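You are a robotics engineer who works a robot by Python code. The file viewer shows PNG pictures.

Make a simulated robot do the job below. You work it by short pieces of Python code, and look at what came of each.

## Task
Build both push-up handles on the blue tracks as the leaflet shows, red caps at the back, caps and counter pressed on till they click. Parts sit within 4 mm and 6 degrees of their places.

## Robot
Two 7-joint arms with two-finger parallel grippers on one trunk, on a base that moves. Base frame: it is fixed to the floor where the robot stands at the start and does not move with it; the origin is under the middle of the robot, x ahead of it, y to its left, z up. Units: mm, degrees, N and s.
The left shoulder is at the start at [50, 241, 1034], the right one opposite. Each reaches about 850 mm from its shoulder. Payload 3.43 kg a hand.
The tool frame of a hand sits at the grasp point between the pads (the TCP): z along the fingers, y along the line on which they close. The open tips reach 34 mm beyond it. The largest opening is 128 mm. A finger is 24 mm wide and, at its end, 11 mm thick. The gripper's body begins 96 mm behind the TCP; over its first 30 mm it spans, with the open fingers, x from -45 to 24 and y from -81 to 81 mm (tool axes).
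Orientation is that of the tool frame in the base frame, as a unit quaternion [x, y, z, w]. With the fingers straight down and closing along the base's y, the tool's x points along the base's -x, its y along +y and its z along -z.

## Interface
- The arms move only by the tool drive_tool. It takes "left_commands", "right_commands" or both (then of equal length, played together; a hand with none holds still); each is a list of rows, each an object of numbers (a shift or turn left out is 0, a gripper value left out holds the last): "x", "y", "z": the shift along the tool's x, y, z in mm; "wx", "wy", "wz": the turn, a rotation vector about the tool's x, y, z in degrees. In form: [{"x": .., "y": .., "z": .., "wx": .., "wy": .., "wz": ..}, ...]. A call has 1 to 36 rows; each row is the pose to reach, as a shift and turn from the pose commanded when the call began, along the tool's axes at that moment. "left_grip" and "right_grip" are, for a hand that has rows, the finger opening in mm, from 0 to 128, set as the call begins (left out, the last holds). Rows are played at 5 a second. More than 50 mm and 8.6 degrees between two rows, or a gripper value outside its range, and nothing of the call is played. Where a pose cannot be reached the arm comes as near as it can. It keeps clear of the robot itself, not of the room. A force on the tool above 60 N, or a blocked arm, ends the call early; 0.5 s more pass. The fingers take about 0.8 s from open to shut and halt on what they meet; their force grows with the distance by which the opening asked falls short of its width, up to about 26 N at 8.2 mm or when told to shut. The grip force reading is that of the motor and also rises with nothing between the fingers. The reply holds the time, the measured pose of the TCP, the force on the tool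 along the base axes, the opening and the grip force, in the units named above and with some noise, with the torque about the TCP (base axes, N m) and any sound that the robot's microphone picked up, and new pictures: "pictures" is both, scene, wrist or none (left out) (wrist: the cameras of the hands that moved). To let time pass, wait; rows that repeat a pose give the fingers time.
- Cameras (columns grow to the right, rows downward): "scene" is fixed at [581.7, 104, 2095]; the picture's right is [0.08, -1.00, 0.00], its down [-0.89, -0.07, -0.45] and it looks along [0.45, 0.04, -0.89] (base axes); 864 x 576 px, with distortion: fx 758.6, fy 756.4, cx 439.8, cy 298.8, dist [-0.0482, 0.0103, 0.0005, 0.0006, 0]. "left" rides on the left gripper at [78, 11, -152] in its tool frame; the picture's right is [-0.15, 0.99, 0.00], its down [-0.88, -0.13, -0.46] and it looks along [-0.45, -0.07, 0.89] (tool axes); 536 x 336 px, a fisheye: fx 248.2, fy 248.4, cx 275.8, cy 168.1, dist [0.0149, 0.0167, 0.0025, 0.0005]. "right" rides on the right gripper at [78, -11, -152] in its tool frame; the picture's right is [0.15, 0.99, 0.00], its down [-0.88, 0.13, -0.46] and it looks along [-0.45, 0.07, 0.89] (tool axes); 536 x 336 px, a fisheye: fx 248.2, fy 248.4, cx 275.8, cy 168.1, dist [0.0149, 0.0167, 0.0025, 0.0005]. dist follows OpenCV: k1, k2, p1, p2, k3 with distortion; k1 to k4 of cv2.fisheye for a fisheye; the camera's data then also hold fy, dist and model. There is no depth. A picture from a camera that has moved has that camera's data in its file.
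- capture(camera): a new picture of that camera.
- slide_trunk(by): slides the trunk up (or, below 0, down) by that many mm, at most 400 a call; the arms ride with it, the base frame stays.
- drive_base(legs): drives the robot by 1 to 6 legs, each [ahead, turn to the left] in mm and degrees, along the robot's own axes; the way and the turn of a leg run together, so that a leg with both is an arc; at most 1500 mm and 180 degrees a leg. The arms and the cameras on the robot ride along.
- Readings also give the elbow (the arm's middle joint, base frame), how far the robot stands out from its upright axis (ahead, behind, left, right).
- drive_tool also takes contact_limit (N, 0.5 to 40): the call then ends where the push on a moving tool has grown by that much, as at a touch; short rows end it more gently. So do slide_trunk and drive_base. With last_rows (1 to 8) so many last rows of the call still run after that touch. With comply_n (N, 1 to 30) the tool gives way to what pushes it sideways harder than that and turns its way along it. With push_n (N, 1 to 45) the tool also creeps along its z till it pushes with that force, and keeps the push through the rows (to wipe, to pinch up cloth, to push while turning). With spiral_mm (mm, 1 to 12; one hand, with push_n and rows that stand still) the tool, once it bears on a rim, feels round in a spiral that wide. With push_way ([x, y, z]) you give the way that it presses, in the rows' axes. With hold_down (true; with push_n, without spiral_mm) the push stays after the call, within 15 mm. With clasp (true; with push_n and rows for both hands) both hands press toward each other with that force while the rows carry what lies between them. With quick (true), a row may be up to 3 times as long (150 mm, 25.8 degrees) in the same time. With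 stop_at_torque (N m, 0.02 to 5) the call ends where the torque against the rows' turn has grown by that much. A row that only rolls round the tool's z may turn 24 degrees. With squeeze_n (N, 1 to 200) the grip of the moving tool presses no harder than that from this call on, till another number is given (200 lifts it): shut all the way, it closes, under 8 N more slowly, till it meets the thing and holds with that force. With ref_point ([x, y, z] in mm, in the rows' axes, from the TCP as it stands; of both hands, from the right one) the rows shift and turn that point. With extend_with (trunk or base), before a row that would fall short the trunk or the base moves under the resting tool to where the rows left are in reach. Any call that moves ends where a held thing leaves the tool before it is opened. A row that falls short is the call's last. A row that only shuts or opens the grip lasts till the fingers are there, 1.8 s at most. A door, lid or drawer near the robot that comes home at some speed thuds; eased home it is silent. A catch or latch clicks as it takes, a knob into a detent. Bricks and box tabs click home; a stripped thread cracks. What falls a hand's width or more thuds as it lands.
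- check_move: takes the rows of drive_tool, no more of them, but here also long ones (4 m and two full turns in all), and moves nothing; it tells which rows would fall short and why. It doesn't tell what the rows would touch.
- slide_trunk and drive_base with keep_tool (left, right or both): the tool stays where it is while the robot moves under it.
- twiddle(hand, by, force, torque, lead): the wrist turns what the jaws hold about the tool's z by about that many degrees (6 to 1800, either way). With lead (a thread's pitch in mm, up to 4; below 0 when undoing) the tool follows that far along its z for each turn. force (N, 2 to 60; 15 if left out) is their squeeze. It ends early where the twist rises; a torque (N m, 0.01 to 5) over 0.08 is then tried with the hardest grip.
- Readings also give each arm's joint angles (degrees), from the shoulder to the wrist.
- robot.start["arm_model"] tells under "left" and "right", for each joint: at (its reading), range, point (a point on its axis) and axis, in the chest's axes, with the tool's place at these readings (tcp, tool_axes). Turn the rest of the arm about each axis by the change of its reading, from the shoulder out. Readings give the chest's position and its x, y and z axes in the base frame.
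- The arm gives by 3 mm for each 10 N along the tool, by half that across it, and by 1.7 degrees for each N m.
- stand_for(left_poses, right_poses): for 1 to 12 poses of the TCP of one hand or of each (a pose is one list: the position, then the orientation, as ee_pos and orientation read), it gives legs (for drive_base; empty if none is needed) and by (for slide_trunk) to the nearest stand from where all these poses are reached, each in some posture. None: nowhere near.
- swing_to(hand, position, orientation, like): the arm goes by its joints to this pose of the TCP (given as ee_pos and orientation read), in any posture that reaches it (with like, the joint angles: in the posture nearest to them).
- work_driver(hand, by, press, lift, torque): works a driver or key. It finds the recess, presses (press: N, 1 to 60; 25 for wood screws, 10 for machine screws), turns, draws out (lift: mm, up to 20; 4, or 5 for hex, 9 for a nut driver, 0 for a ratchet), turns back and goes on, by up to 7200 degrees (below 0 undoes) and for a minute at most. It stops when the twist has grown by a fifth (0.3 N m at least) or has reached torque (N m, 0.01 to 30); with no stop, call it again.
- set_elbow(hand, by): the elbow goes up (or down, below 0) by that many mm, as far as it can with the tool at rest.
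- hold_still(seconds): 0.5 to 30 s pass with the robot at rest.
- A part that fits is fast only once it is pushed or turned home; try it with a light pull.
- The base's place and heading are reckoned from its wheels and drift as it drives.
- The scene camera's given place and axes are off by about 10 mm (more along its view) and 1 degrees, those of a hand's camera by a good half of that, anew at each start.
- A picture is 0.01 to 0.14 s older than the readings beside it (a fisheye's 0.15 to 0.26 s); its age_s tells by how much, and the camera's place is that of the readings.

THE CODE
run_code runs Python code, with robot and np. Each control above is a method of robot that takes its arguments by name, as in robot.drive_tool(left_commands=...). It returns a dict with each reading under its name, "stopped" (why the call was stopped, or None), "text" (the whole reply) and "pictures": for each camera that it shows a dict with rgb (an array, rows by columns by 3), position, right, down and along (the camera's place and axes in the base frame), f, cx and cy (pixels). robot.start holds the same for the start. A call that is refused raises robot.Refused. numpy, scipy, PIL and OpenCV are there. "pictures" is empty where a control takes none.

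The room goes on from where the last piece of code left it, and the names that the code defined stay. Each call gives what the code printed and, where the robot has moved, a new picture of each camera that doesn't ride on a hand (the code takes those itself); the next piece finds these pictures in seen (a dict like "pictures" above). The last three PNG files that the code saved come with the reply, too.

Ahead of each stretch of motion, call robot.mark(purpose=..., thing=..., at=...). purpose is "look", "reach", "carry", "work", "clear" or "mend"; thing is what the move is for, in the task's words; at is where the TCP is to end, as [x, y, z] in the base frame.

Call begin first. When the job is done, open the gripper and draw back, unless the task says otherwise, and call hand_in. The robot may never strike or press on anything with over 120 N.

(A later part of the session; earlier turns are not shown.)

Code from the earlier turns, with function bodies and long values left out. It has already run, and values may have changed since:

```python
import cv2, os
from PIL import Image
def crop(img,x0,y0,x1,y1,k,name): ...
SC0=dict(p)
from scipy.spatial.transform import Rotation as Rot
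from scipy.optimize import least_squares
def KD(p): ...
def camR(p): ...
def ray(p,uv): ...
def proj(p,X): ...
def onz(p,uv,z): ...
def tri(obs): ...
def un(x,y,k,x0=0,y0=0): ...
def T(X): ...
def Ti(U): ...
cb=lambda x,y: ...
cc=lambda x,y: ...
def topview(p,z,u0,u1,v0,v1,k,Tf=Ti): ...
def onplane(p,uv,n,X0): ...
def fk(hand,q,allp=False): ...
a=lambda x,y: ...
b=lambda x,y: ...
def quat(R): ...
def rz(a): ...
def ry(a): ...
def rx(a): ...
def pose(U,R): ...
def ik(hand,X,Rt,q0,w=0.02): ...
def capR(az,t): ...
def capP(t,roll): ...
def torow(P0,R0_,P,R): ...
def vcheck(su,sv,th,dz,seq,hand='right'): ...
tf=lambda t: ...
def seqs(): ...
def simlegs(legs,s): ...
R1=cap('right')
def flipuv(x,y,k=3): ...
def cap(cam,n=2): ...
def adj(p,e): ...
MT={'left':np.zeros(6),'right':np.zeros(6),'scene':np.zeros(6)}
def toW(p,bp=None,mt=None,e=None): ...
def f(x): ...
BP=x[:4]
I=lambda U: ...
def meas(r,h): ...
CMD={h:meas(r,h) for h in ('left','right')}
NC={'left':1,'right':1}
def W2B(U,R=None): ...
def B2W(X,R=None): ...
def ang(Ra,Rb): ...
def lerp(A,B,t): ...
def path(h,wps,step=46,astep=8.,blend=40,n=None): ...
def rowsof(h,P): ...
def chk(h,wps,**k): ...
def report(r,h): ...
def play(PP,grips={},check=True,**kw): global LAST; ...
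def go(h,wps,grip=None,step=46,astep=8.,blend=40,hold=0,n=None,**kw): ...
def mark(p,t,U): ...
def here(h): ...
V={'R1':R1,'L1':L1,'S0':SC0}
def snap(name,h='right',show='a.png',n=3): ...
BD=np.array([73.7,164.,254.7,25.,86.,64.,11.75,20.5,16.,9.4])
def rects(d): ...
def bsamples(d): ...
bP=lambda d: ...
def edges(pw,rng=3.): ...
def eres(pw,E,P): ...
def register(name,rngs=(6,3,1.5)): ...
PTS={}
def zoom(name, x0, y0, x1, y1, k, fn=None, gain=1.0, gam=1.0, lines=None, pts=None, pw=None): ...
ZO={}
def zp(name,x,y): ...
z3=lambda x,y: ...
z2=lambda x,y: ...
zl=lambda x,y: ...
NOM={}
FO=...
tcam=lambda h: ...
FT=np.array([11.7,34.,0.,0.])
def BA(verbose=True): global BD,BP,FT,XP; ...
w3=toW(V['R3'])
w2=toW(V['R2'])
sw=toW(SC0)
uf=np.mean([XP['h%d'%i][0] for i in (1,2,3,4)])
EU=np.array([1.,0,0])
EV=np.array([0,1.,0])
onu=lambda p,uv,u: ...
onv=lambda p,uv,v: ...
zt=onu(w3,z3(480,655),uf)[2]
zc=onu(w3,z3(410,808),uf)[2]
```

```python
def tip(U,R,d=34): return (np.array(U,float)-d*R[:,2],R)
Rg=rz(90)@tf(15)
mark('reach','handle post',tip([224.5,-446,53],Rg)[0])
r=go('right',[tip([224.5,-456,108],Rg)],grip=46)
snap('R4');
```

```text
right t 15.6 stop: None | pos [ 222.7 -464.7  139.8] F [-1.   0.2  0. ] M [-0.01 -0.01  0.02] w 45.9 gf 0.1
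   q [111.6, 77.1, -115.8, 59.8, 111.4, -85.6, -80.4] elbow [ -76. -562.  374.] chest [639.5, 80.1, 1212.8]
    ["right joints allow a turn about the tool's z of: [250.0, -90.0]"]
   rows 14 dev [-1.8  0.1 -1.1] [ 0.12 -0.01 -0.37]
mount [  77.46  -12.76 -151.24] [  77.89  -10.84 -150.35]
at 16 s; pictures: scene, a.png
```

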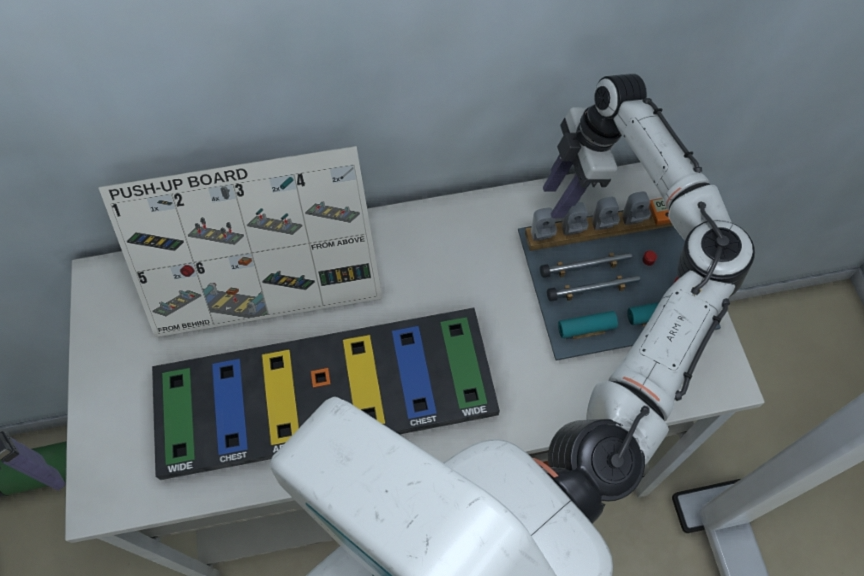

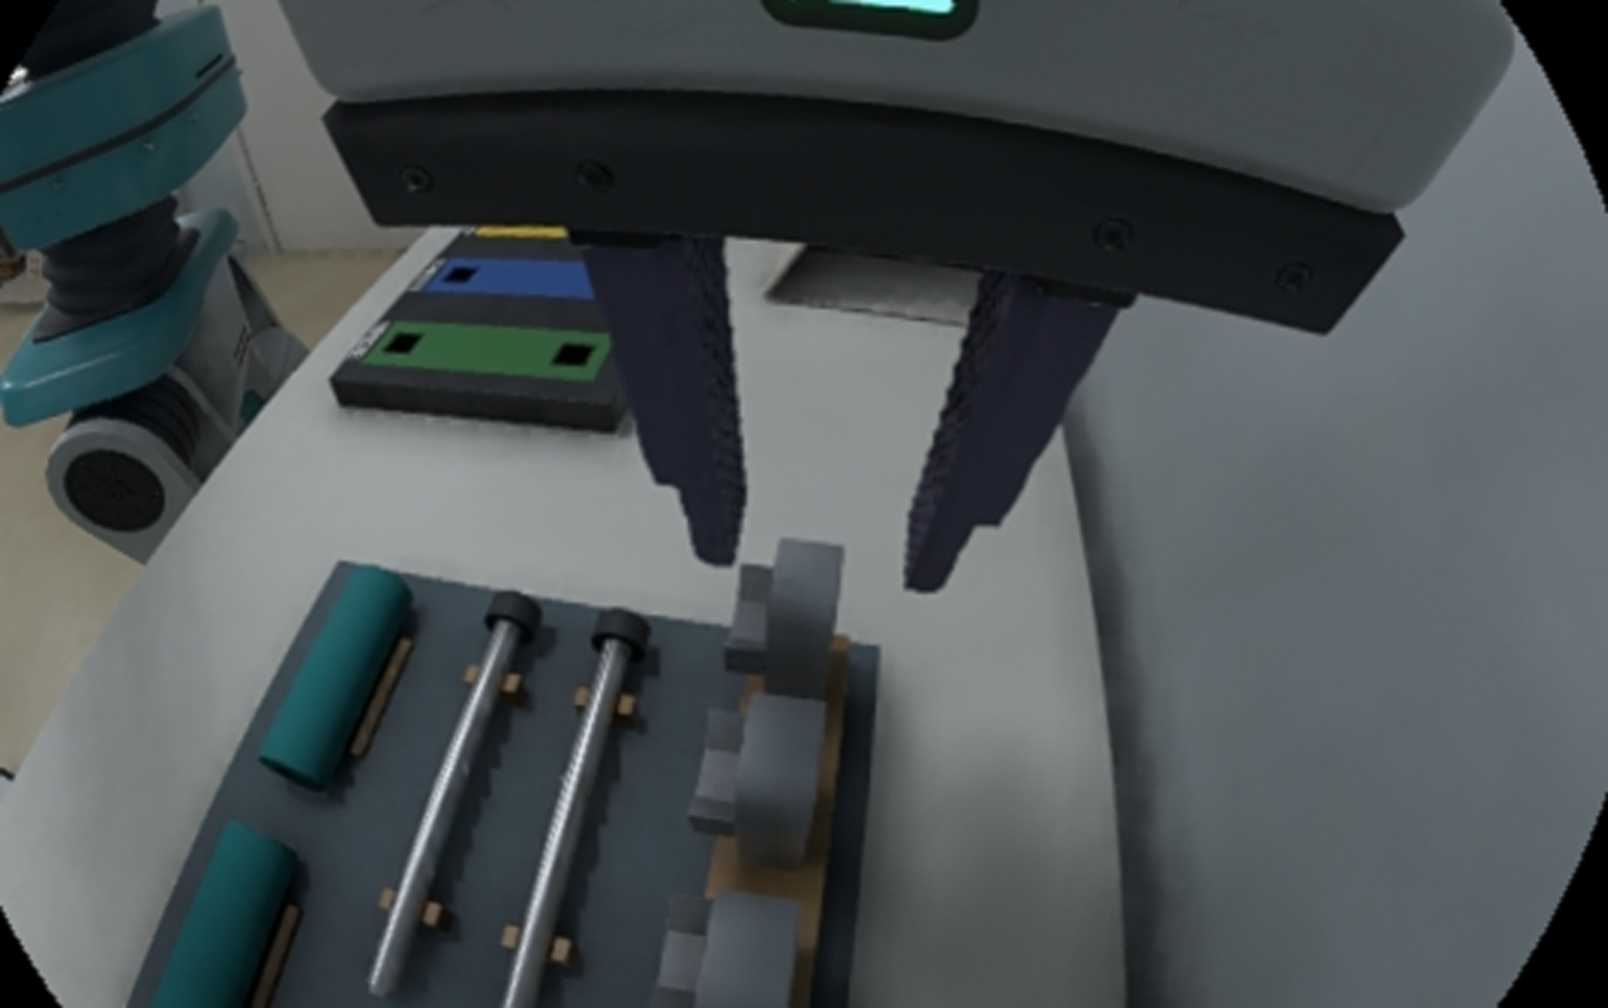

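```python
V['R4']['rgb']=cap('right',8)['rgb']
register('R4')
PTS['trayBL'].append(('R4',flipuv(880,646)));PTS['trayFL'].append(('R4',flipuv(338,561)))
BA()
def box(u0,u1,v0,v1,z0,z1):
    return [[(u0,v0,z),(u1,v0,z),(u1,v1,z),(u0,v1,z),(u0,v0,z)] for z in(z0,z1)]+[[(u,v,z0),(u,v,z1)] for u in(u0,u1) for v in(v0,v1)]
def circ(c,ax,rad,n=25):
    ax=np.array(ax,float);a=np.cross(ax,[.3,.5,.7]);a/=np.linalg.norm(a);b=np.cross(ax,a);t=np.linspace(0,2*np.pi,n)[:,None];return np.array(c)+rad*(a*np.cos(t)+b*np.sin(t))
def postm(c,R=np.eye(3)):
    # c = centre of bore
    pr=[(-22,-62),(-18,0),(-18,8),(-15,15),(-8,18),(8,18),(15,15),(18,8),(18,0),(22,-62),(-22,-62)]
    L=[[(s*11,v,z) for v,z in pr] for s in(1,-1)]+[circ([-11,0,0],EU,6.3)]
    L+=[[(u,-18,-9),(u,-8,-19),(u,8,-19),(u,18,-9)] for u in(-11,-23)]
    return [np.array(l,float)@R.T+c for l in L]
uf=np.mean([XP['h%d'%i][0] for i in (1,2,3,4)]);zh=np.mean([XP['h%d'%i][2] for i in (1,2,3,4)])
PM=sum([postm([uf+11,XP['h%d'%i][1],zh]) for i in(1,2,3,4)],[])
zoom('R4',620,480,980,1008,7,'a.png',gain=1.6,lines=PM)
zoom('R3',680,590,1350,850,7,'b.png',gain=1.6,lines=PM)
zoom('R2',1150,560,1550,800,11,'c.png',gain=1.6,lines=PM)
```

```text
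R4 edges 159 of 162 rms 0.15 e [-3.87 -5.46 -2.08 -0.35  0.16  0.05] bias 0.17
BP [1020.76  357.83  864.68   17.75] [0.8  0.68 1.71 0.09] 
BD [ 72.14 160.3  248.44  23.9   82.83  62.54  11.47  20.    15.13   9.1 ] 0.1 
right [ 11.18  -5.45 -11.3   -0.26   0.41   0.11] [0.39 1.09 1.5  0.09 0.09 0.09] 
left [-2.96  0.18 10.39 -0.29 -0.11 -0.39] 
scene [ 13.3  -10.27   5.93   0.06  -1.41  -1.51] FT [11.72 33.06  1.17  0.66]
R1 [-0.19  0.16  1.2  -0.04 -0.17 -0.05]
L1 [ 0.03 -0.2   0.29  0.02  0.01  0.03]
S0 [ 0.01 -0.01  0.01  0.   -0.01 -0.01]
R2 [ 0.64  0.05 -2.01  0.2   0.21 -0.07]
R3 [ 0.03  0.32  0.49 -0.06 -0.01  0.08]
R4 [-0.06 -0.57 -0.3  -0.11  0.02  0.05]
h1 [ 213.03 -446.7    58.69] [0.2, 0.4, 0.4]
h2 [ 212.84 -507.     59.38] [0.1, 0.0, 0.2]
h3 [ 211.78 -566.11   61.5 ] [0.2, 0.2, 0.2]
h4 [ 214.18 -628.68   58.07] [0.1, 0.1, 0.1]
trayBL [ 258.23 -411.8   -18.51] [0.4, 0.4, 0.1, 1.0, 0.4]
rackFL [ 203.11 -421.82  -13.11] [0.2, 0.4, 0.6]
trayFL [ -20.83 -412.04  -18.55] [0.5, 1.2, 0.4]
tabBR [ 366.38 -748.72  -23.16] [0.4, 0.6, 0.2]
at 16 s; pictures: a.png, b.png, c.png
```

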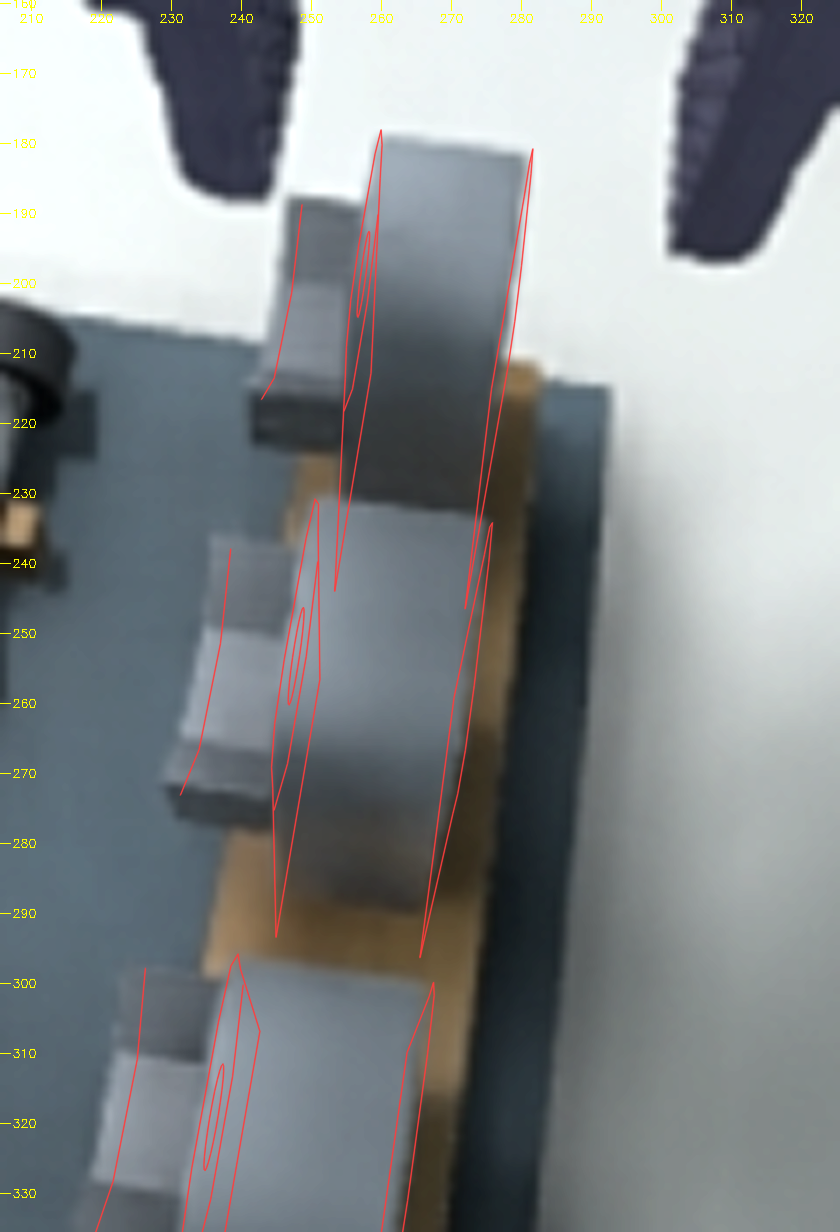

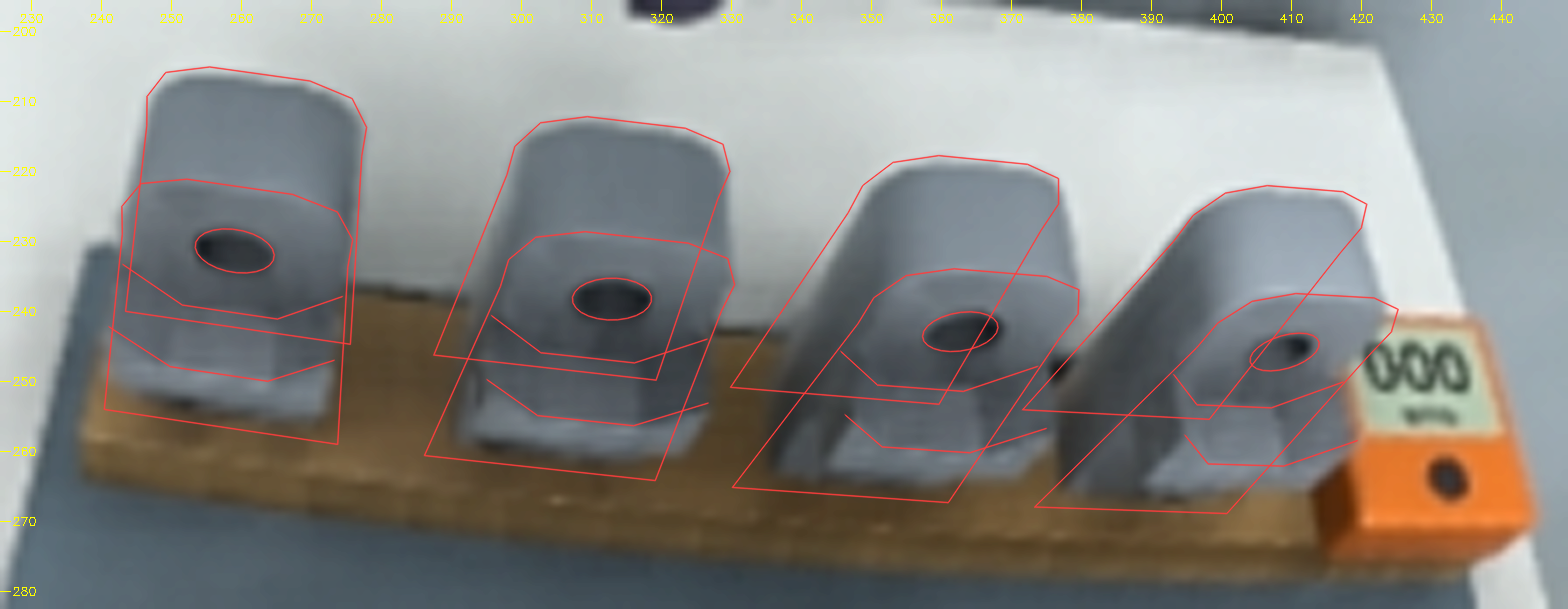

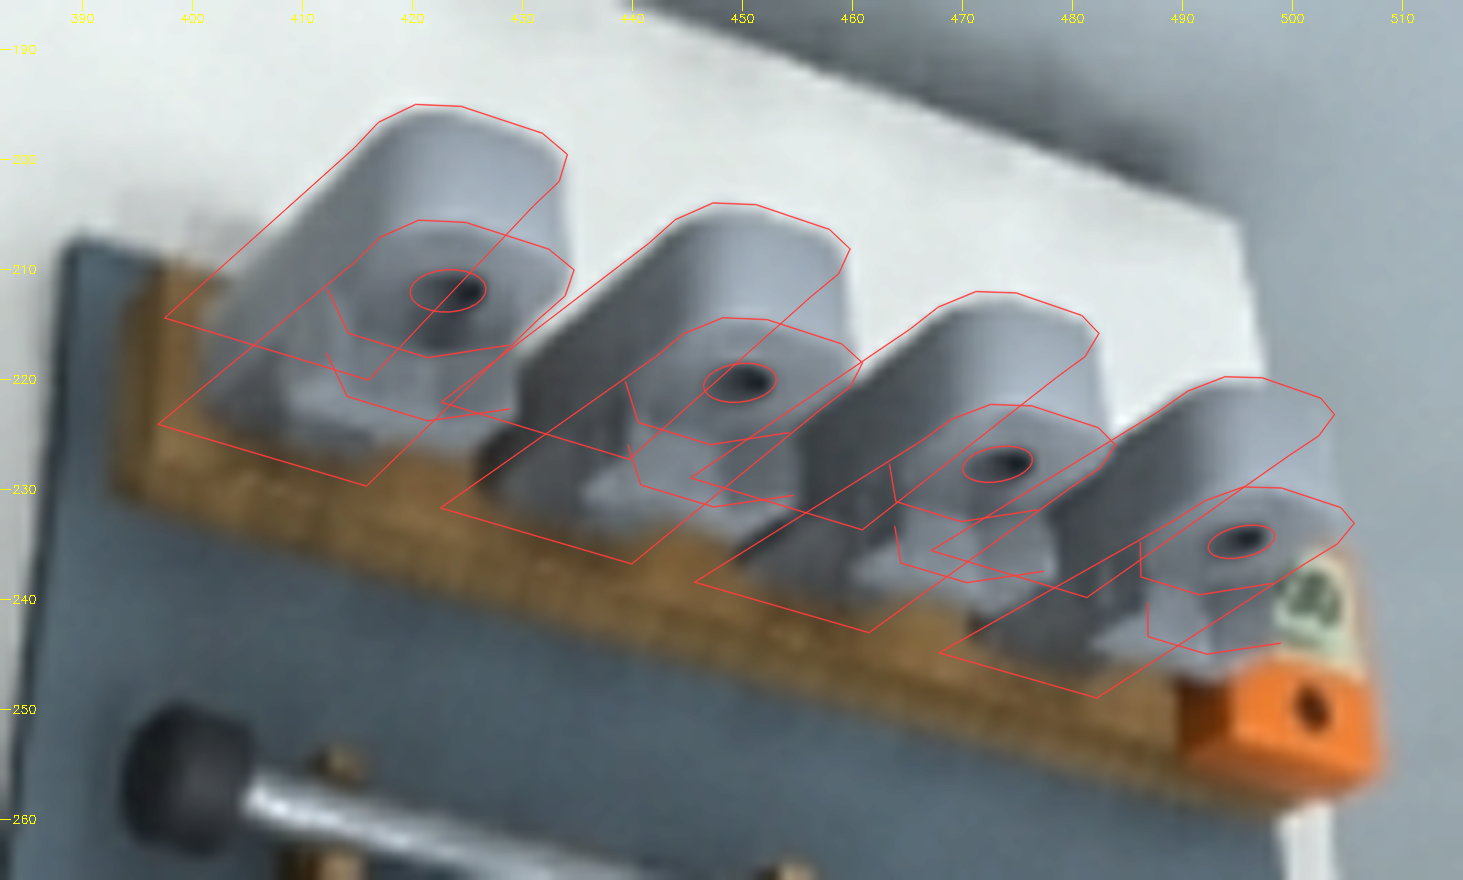

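```python
def toolW(name,e=None):
    p=V[name];pw=toW(p,e=e);tc=tcam(p['cam']);R=camR(pw)@camR(tc).T;return pw['position']-R@tc['position'],R
def sync(name,e=None,k=1.):
    h=V[name]['cam'];N=W2B(*toolW(name,e));print('sync',rz(-BP[3])@(N[0]-CMD[h][0]),rz(-BP[3])@Rot.from_matrix(N[1]@CMD[h][1].T).as_rotvec(degrees=True));CMD[h]=lerp(CMD[h],N,k);NC[h]=4
def grip(h,w,**k): return play({h:[CMD[h]]},{h:w},check=False,**k)
sync('R4',k=.7)
r=go('right',[tip([223.2,-445,53],Rg)],step=22,contact_limit=8)
r=grip('right',0)
snap('G1');
```

```text
sync [ 0.55  0.3  -1.33] [ 0.22 -0.1  -0.37]
right t 18.1 stop: None | pos [ 223.9 -453.6   87. ] F [ 0.4  0.1 -0.3] M [-0.02 -0.    0.01] w 45.9 gf 0.1
   q [104.4, 77.3, -116.2, 62.1, 113.8, -77.9, -81.0] elbow [ -71. -557.  360.] chest [639.5, 80.0, 1212.8]
    ["right joints allow a turn about the tool's z of: [250.0, -90.0]"]
   rows 5 dev [0.7 0.2 1.2] [ 0.21 -0.02  0.21]
right t 19.1 stop: None | pos [ 223.7 -454.6   87.5] F [ 1.5 -0.8  0.5] M [-0.01 -0.03 -0.02] w 21.7 gf 25.6
   q [104.6, 77.1, -116.2, 62.2, 113.3, -78.1, -80.6] elbow [ -71. -556.  358.] chest [639.6, 80.1, 1212.8]
    ["right joints allow a turn about the tool's z of: [250.0, -90.0]"]
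   rows 1 dev [ 0.3 -0.8  1.4] [-0.25 -0.02  0.08]
mount [  76.62  -11.12 -152.21] [  76.42  -11.47 -153.76]
at 19 s; pictures: scene, a.png
```

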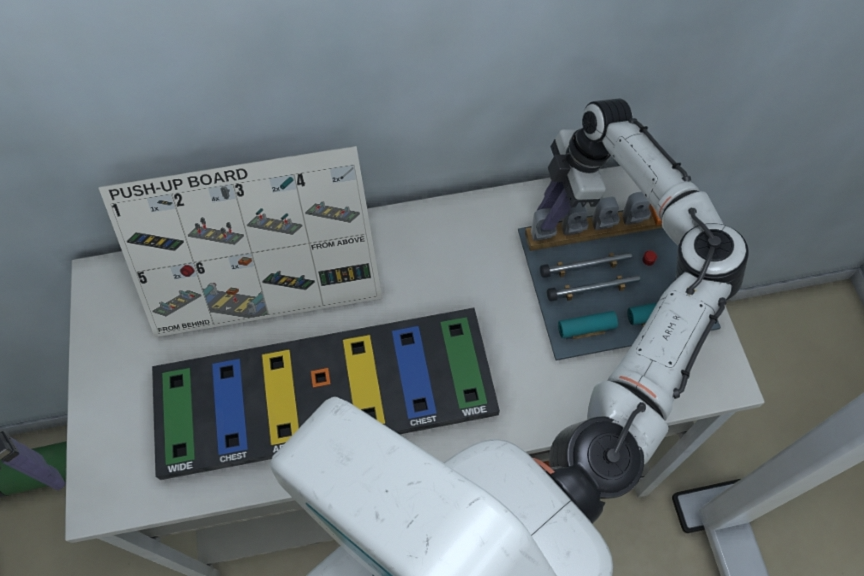

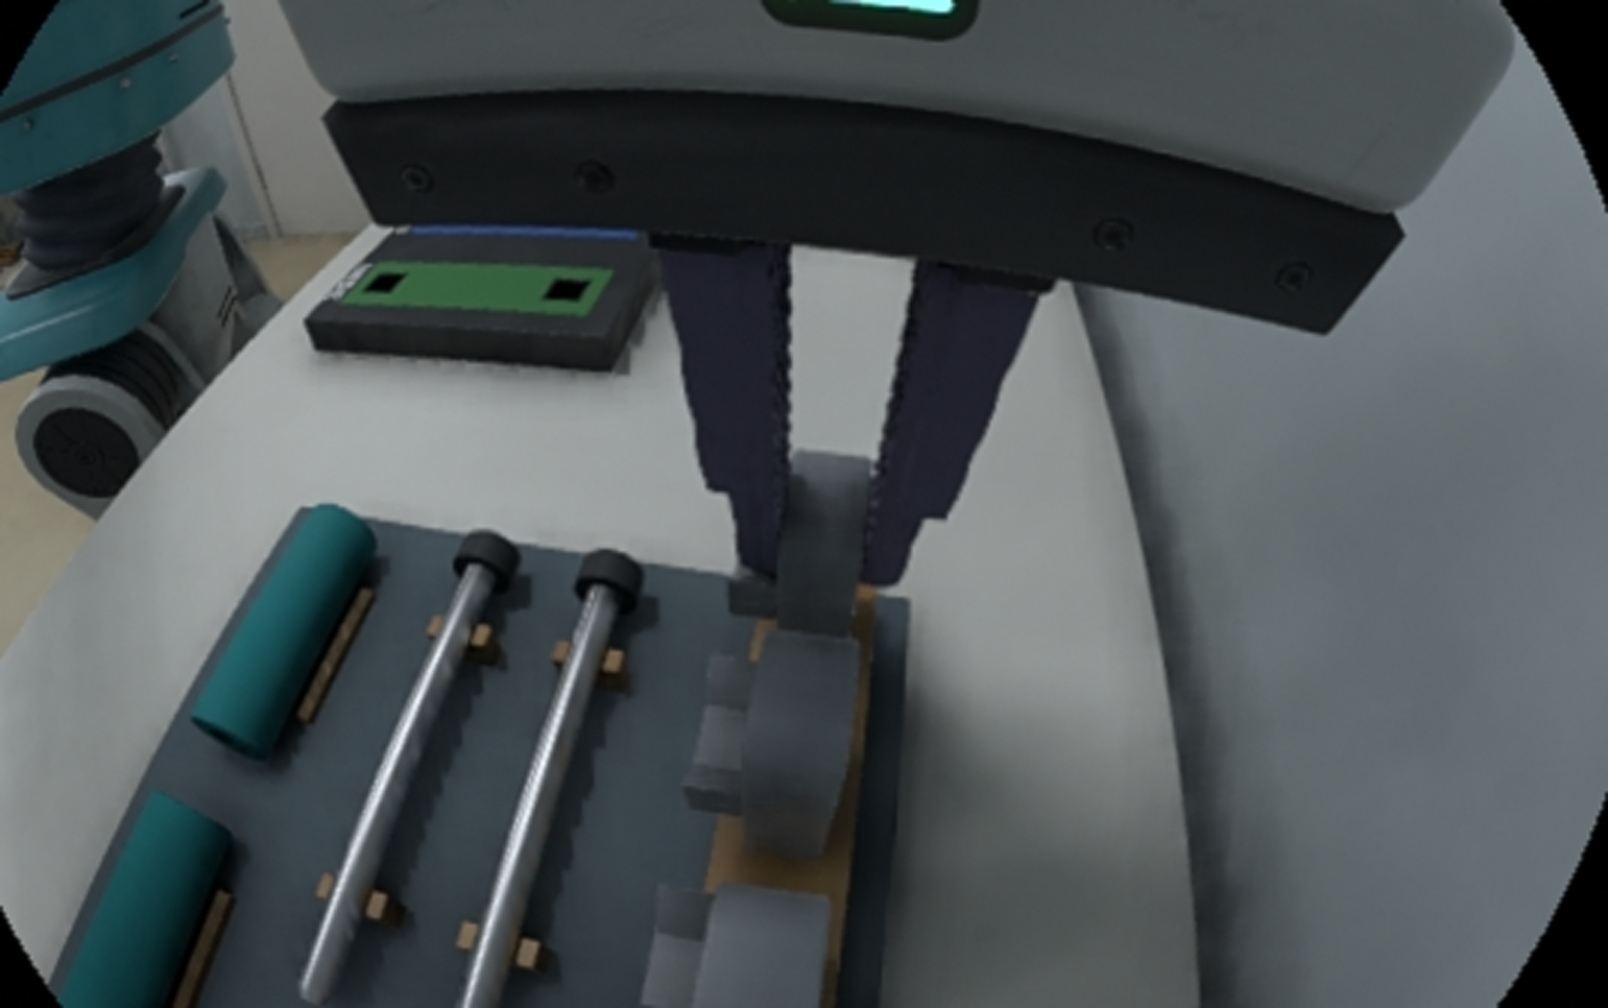

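```python
U0,_=here('right');print(U0)
off=U0-np.array([U0[0],XP['h1'][1],0])
mark('carry','handle post',[BD[5],BD[1]+off[1],84])
r=go('right',[(U0+[0,0,70],Rg),([110,-200,150],Rg),([BD[5],BD[1]+off[1]-20,145],Rg),([BD[5],BD[1]+off[1],122],Rg)],blend=35)
snap('H1',n=6);register('H1');register('G1')
```

```text
[ 223.4  -453.93   86.37]
right t 23.3 stop: None | pos [ 60.2 151.8 121.9] F [ 0.8  0.7 -0.1] M [-0.04  0.01  0.  ] w 21.7 gf 26.5
   q [99.9, 4.7, -108.7, 58.1, 111.1, -66.0, -12.2] elbow [ -16. -198.  398.] chest [639.7, 80.0, 1213.1]
    ["right joints allow a turn about the tool's z of: [200.0, -160.0]"]
   rows 18 dev [-2.3 -1.2 -0.1] [-0.28 -0.08  0.04]
mount [  76.5   -11.43 -151.69] [  76.85   -9.48 -152.2 ]
H1 edges 213 of 215 rms 0.18 e [ 1.57 -3.63  0.72 -0.47  0.01  0.09] bias 0.23
G1 edges 123 of 124 rms 0.18 e [-0.06 -5.66  4.13 -0.69  0.06 -0.05] bias 0.17
at 23 s; pictures: scene, a.png
```

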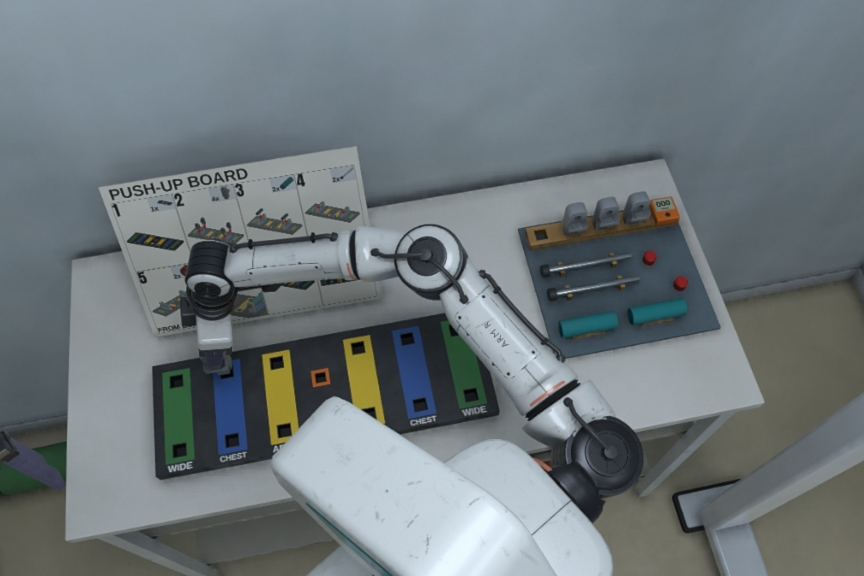

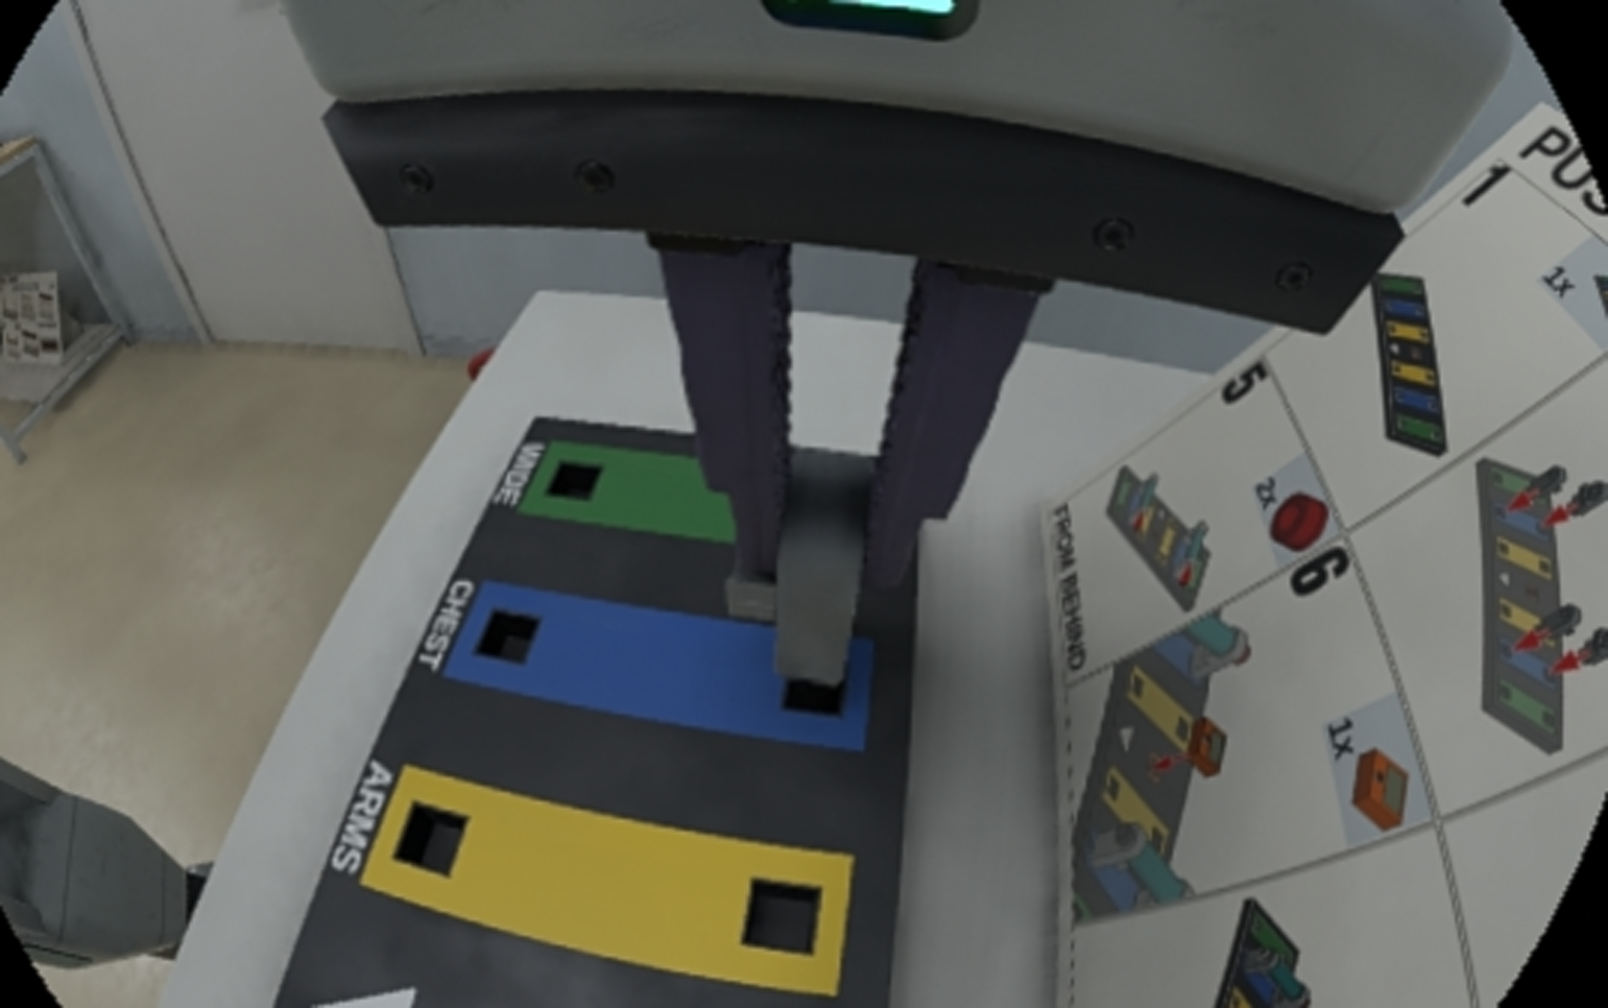

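```python
PTS['trayBL'].append(('G1',flipuv(910,599)));PTS['trayFL'].append(('G1',flipuv(299,507)))
BA()
for k in ('S0','R1','L1','R2','R3','R4','G1','H1'): register(k,(3,1.5))
BA()
S1=snap('S1','scene',None,8);S1['e']=V['S0']['e']
zoom('S1',515,190,690,260,9,'a.png',gain=1.5)
print(toolW('G1'),toolW('H1'),toolW('H1',V['H1']['efree']))
```

```text
BP [1021.23  358.25  866.32   17.69] [0.49 0.55 1.61 0.07] 
BD [ 72.08 160.16 248.2   23.91  82.86  62.53  11.47  19.99  15.14   9.07] 0.08 
right [ 11.61  -5.83 -12.09  -0.43   0.32   0.17] [0.34 1.03 1.34 0.07 0.08 0.07] 
left [-2.82  0.1   9.75 -0.39 -0.15 -0.37] 
scene [12.71 -9.05  5.58  0.14 -1.4  -1.44] FT [11.75 32.74  1.28  0.62]
R1 [-0.05  0.23  1.19 -0.   -0.15 -0.08]
L1 [ 0.01  0.03  0.28 -0.01  0.01  0.04]
S0 [ 0.01 -0.01  0.01  0.   -0.01 -0.01]
R2 [ 0.74  0.73 -2.3   0.24  0.24 -0.08]
R3 [ 0.12  0.85  0.01 -0.08  0.04  0.11]
R4 [-0.1   0.13 -0.25 -0.06  0.02  0.04]
G1 [ 0.05 -1.06  0.35 -0.02 -0.06 -0.01]
H1 [ 0.57 -0.99  0.39 -0.08  0.05  0.06]
h1 [ 212.57 -446.25   59.  ] [0.2, 0.4, 0.4]
h2 [ 212.32 -506.42   59.73] [0.1, 0.0, 0.1]
h3 [ 211.29 -565.45   61.74] [0.2, 0.2, 0.3]
h4 [ 213.86 -628.1    58.03] [0.2, 0.1, 0.2]
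trayBL [ 258.67 -411.42  -18.69] [0.2, 0.5, 0.3, 1.0, 0.2, 0.7]
rackFL [ 202.83 -421.36  -12.63] [0.2, 0.4, 0.6]
trayFL [ -21.12 -412.09  -18.52] [0.4, 1.4, 0.1, 0.6]
tabBR [ 366.28 -748.17  -22.97] [0.4, 0.6, 0.2]
S0 edges 579 of 579 rms 0.14 e [-0.28 -2.52  0.3  -0.11  0.   -0.01] bias 0.19
R1 edges 568 of 568 rms 0.11 e [ 0.2   2.51  1.89  0.19 -0.18 -0.05] bias 0.19
L1 edges 520 of 525 rms 0.15 e [ 0.33  0.68  1.04  0.04 -0.04  0.06] bias 0.14
R2 edges 529 of 529 rms 0.12 e [ 0.78  1.95 -2.22  0.39  0.23 -0.1 ] bias 0.22
R3 edges 67 of 67 rms 0.15 e [ 0.02  1.37 -0.24 -0.07  0.04  0.05] bias 0.29
R4 edges 159 of 162 rms 0.15 e [-1.83  0.15  0.04 -0.06  0.23  0.01] bias 0.18
G1 edges 122 of 124 rms 0.18 e [ 0.4  -3.57  2.6  -0.41 -0.04 -0.01] bias 0.17
H1 edges 213 of 215 rms 0.18 e [ 0.08 -2.08  0.57 -0.27  0.14  0.13] bias 0.21
BP [1021.27  358.27  866.25   17.69] [0.49 0.55 1.61 0.07] 
BD [ 72.09 160.16 248.22  23.91  82.85  62.54  11.47  19.98  15.14   9.07] 0.08 
right [ 11.62  -5.84 -12.03  -0.42   0.32   0.17] [0.34 1.03 1.34 0.07 0.08 0.07] 
left [-2.82  0.06  9.77 -0.39 -0.15 -0.37] 
scene [12.67 -9.18  5.61  0.14 -1.4  -1.44] FT [11.75 32.76  1.28  0.63]
R1 [-0.04  0.23  1.17 -0.01 -0.15 -0.08]
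L1 [ 0.02  0.02  0.27 -0.01  0.01  0.04]
S0 [ 0.01 -0.01  0.01  0.   -0.01 -0.01]
R2 [ 0.72  0.73 -2.3   0.23  0.24 -0.08]
R3 [ 0.11  0.84  0.02 -0.08  0.04  0.11]
R4 [-0.11  0.1  -0.25 -0.07  0.03  0.04]
G1 [ 0.08 -1.    0.38 -0.   -0.06 -0.01]
H1 [ 0.54 -1.02  0.38 -0.08  0.04  0.06]
h1 [ 212.57 -446.27   59.01] [0.2, 0.3, 0.4]
h2 [ 212.32 -506.44   59.74] [0.1, 0.0, 0.1]
h3 [ 211.28 -565.47   61.75] [0.2, 0.2, 0.3]
h4 [ 213.85 -628.12   58.04] [0.2, 0.1, 0.2]
trayBL [ 258.64 -411.43  -18.67] [0.2, 0.4, 0.3, 1.0, 0.2, 0.7]
rackFL [ 202.83 -421.38  -12.63] [0.2, 0.4, 0.6]
trayFL [ -21.12 -412.09  -18.5 ] [0.4, 1.4, 0.1, 0.6]
tabBR [ 366.25 -748.17  -22.94] [0.4, 0.6, 0.2]
(array([ 223.41, -454.26,   85.27]), array([[ 0.  , -1.  , -0.  ],
       [-0.97, -0.  ,  0.25],
       [-0.25, -0.  , -0.97]])) (array([ 58.75, 152.32, 119.35]), array([[ 0.  , -1.  , -0.  ],
       [-0.97, -0.  ,  0.25],
       [-0.25,  0.  , -0.97]])) (array([ 58.97, 152.1 , 118.88]), array([[ 0.  , -1.  , -0.  ],
       [-0.97, -0.  ,  0.26],
       [-0.26,  0.  , -0.97]]))
at 23 s; pictures: a.png
```

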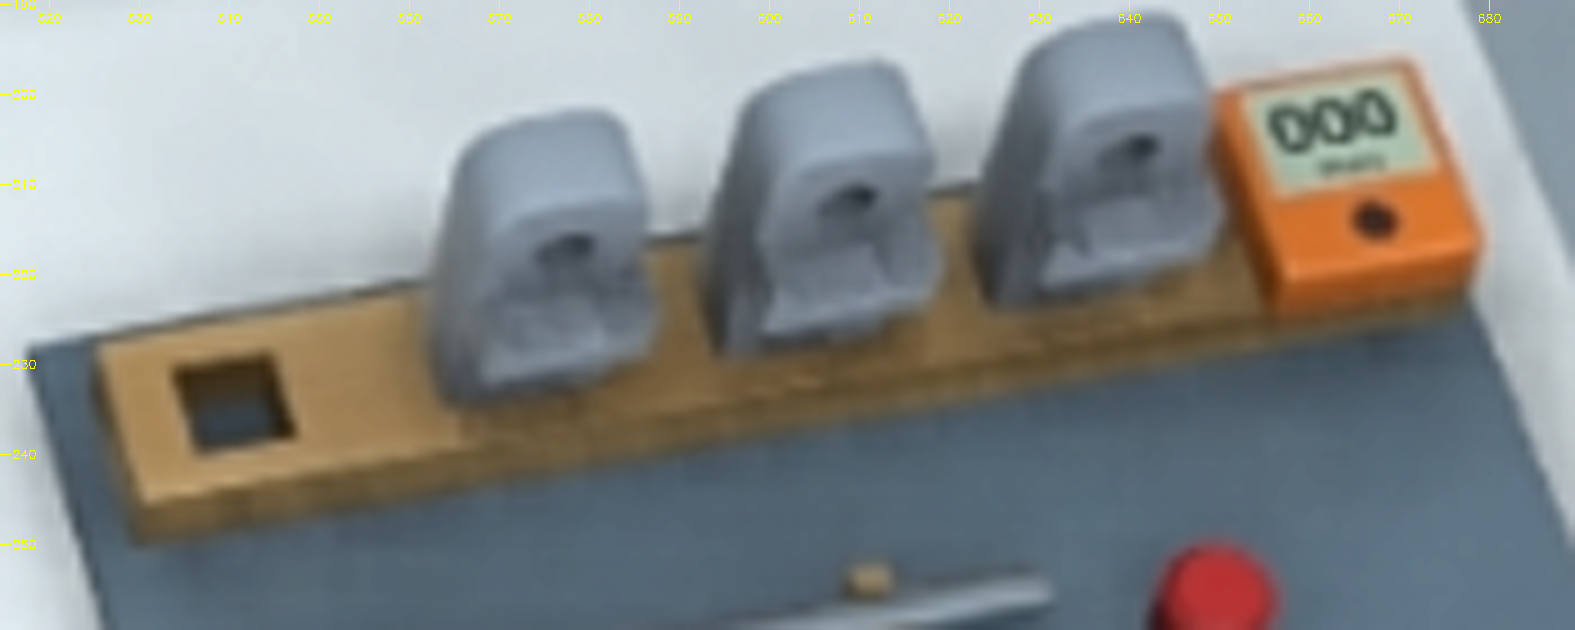

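```python
def postm(c,R=np.eye(3)):
    pr=[(-18,-56),(-18,0),(-18,8),(-15,15),(-8,18),(8,18),(15,15),(18,8),(18,0),(18,-56),(11,-56),(11,-78),(-11,-78),(-11,-56),(-18,-56)]
    L=[[(s*11,v,z) for v,z in pr] for s in(1,-1)]+[circ([-11,0,0],EU,6.3)]
    L+=[[(u,-18,-9),(u,-8,-19),(u,8,-19),(u,18,-9)] for u in(-11,-25)]+[[(-11,v,z),(11,v,z)] for v,z in[(-18,-56),(18,-56),(11,-78),(-11,-78)]]
    return [np.array(l,float)@R.T+c for l in L]
sw=toW(S1)
q=np.array([onz(sw,zp('S1',*a_),-2.5) for a_ in [(172,367),(272,351),(297,437),(194,454)]]);print(q,q.mean(0))
Ug,Rg_=toolW('G1');pin=Rg_.T@(np.array([Ug[0],XP['h1'][1],59.])-Ug);print(pin)
Uh,Rh=toolW('H1',V['H1']['efree']);c=Uh+Rh@pin;print(c)
A=zoom('H1',700,430,940,760,8,gain=1.7,lines=postm(c,Rh@Rg_.T),pw=toW(V['H1'],e=V['H1']['efree']))
B=zoom('H1',700,430,940,760,8,gain=1.7)
Image.fromarray(np.hstack([A,B])).save('a.png')
```

```text
[[ 238.21 -437.06   -2.5 ]
 [ 237.87 -458.86   -2.5 ]
 [ 216.05 -458.52   -2.5 ]
 [ 216.3  -436.18   -2.5 ]] [ 227.11 -447.65   -2.5 ]
[-1.08 -0.01 27.44]
[ 58.88 160.16  92.63]
at 23 s; pictures: a.png
```

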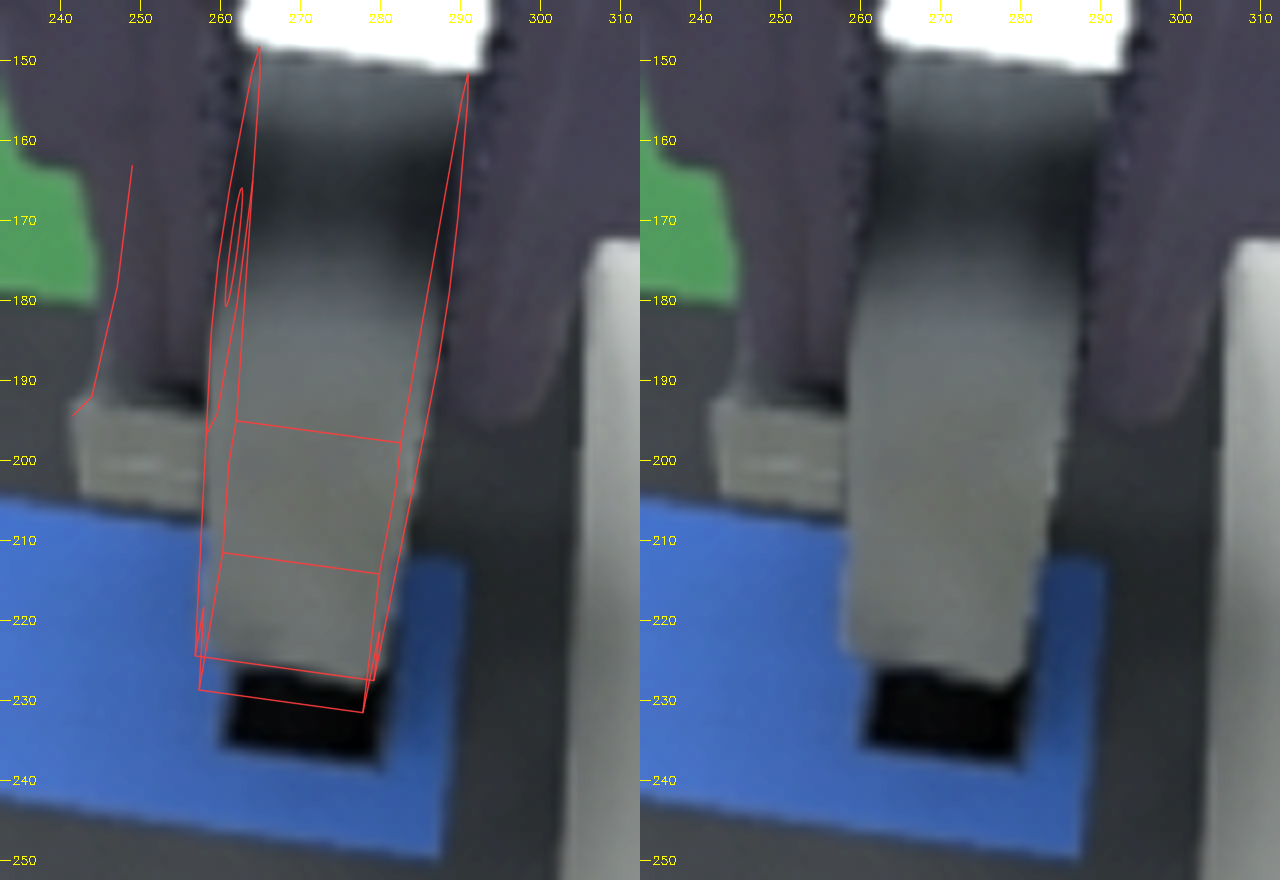

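```python
sync('H1',V['H1']['efree'])
U,R=here('right');Rp=Rg_.copy()
d=np.array([BD[5]-59.4,BD[1]-160.16,0])
r=go('right',[(U+d+[0,0,-8],R),(U+d+[0,0,-38],R)],step=3,blend=3,contact_limit=7,hold=2)
snap('I1');register('I1');print(toolW('I1',V['I1']['efree']))
```

```text
sync [-2.31 -0.54 -1.54] [-0.11  0.17  0.07]
right t 26.9 stop: None | pos [ 62.8 151.7  83.1] F [ 0.1 -0.6  0.7] M [-0.05  0.07  0.  ] w 21.7 gf 26.6
   q [95.6, 4.2, -109.1, 56.4, 108.8, -63.3, -13.1] elbow [ -17. -192.  371.] chest [639.4, 80.0, 1213.1]
    ["right joints allow a turn about the tool's z of: [200.0, -160.0]"]
   rows 17 dev [ 0.7 -0.4  2.2] [-0.09 -0.08 -0.02]
mount [  77.51   -9.94 -152.04] [  77.16  -10.31 -153.92]
I1 edges 212 of 214 rms 0.19 e [-1.47 -1.83  1.31 -0.24  0.04  0.06] bias 0.22
(array([ 62.65, 152.13,  81.43]), array([[ 0.  , -1.  , -0.  ],
       [-0.97, -0.  ,  0.26],
       [-0.26,  0.  , -0.97]]))
at 27 s; pictures: scene, a.png
```

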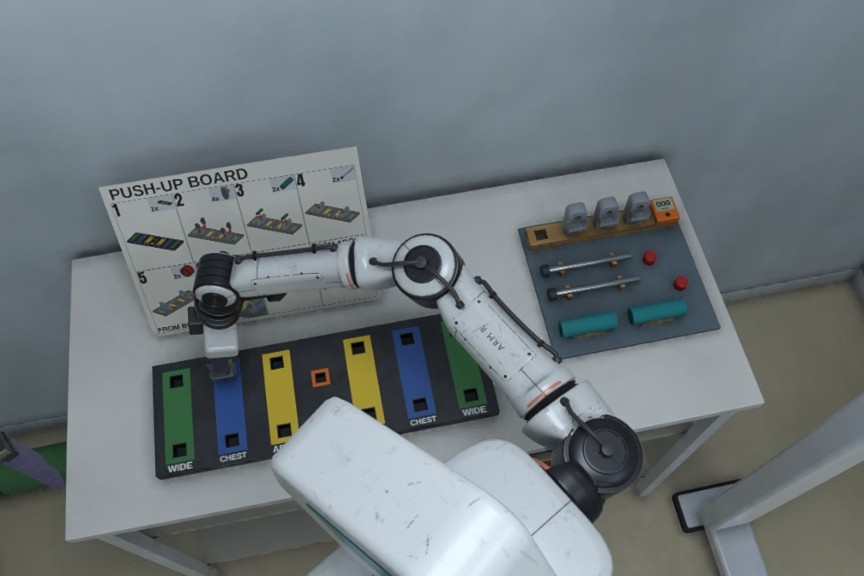

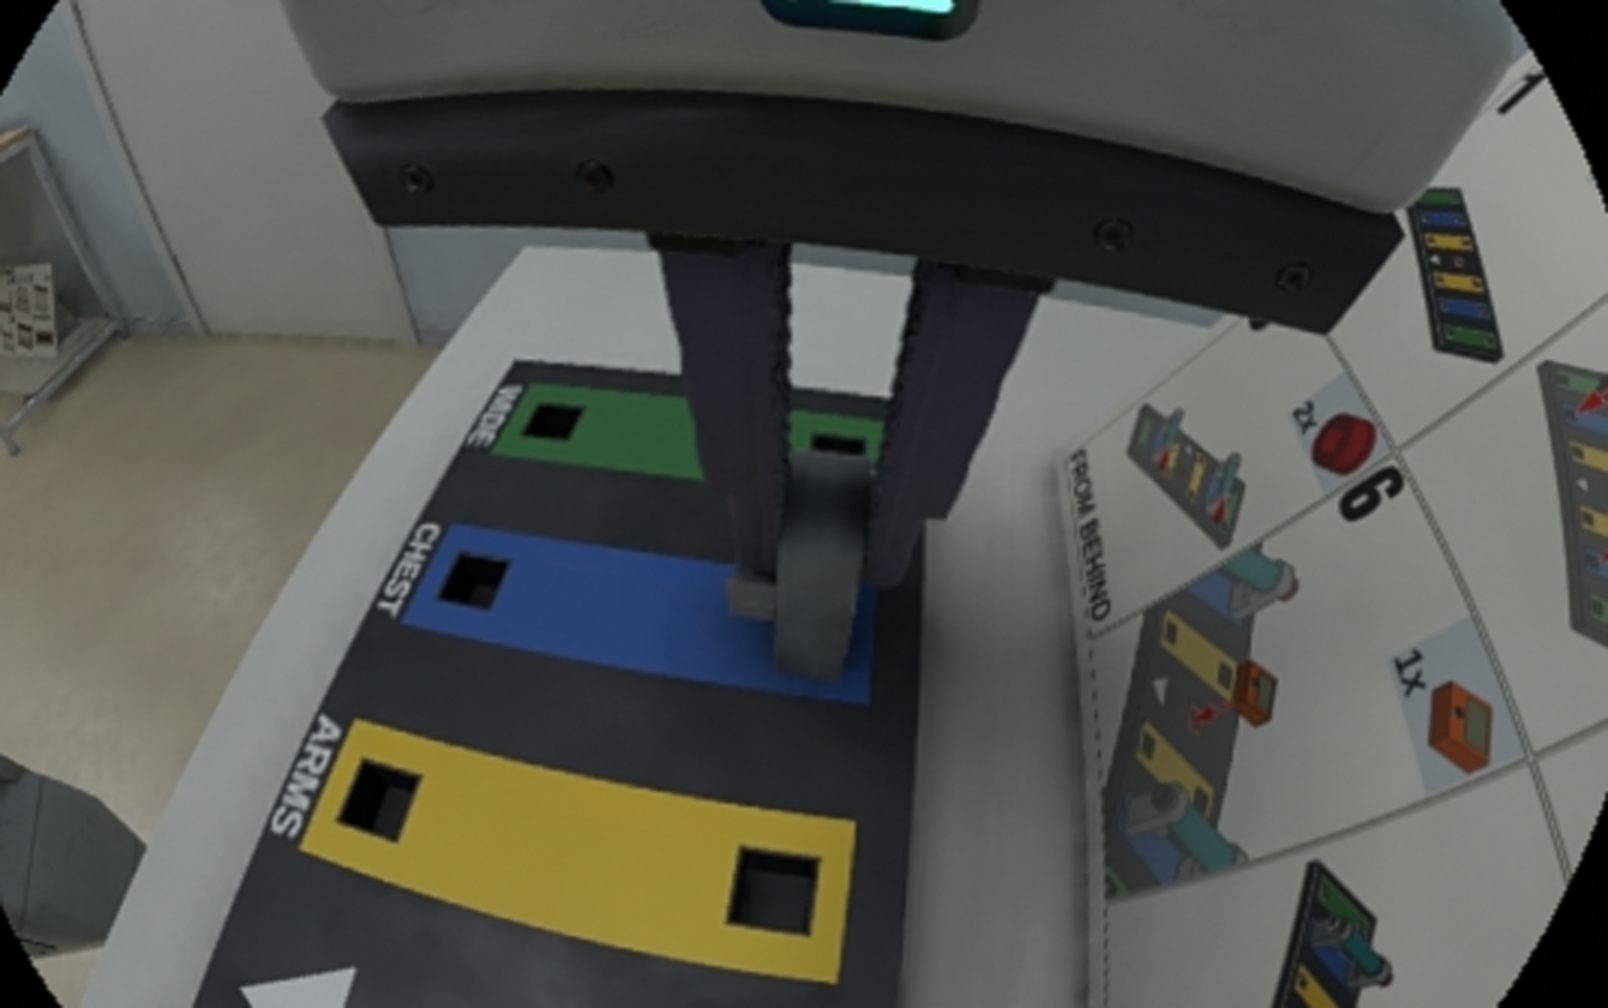

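```python
U,R=here('right')
mark('work','handle post',U+[0,0,-2])
r=go('right',[(U+[0,0,-6],R)],step=2,contact_limit=7)
snap('I1b',show=None);register('I1b');print(toolW('I1b',V['I1b']['efree']));V['I1b']['skip']=True
```

```text
right t 28.5 stop: stopped in row 5 (right hand): the force on the tool changed by as much as was asked; the commanded pose now lies on the row's line, as far along as the tool got | pos [ 63.1 151.3  83. ] F [-1.3  0.1 -0.1] M [-0.    0.02 -0.01] w 21.7 gf 26.2
   q [95.5, 4.3, -108.8, 56.5, 108.6, -63.4, -13.1] elbow [ -16. -193.  371.] chest [639.5, 80.0, 1213.0]
    ["right joints allow a turn about the tool's z of: [190.0, -160.0]", "stopped in row 5 (right hand): the force on the tool changed by as much as was asked; the commanded pose now lies on the row's line, as far along as the tool got"]
   rows 6 dev [ 0.8 -0.7  7.6] [ 0.01  0.02 -0.1 ]
mount [  77.13  -11.45 -152.13] [  77.12  -11.25 -152.09]
I1b edges 211 of 214 rms 0.18 e [-0.21 -1.9   1.17 -0.23 -0.03  0.16] bias 0.22
(array([ 63.08, 151.63,  81.46]), array([[-0.  , -1.  , -0.01],
       [-0.97, -0.  ,  0.26],
       [-0.26,  0.01, -0.97]]))
at 28 s; pictures: scene
```

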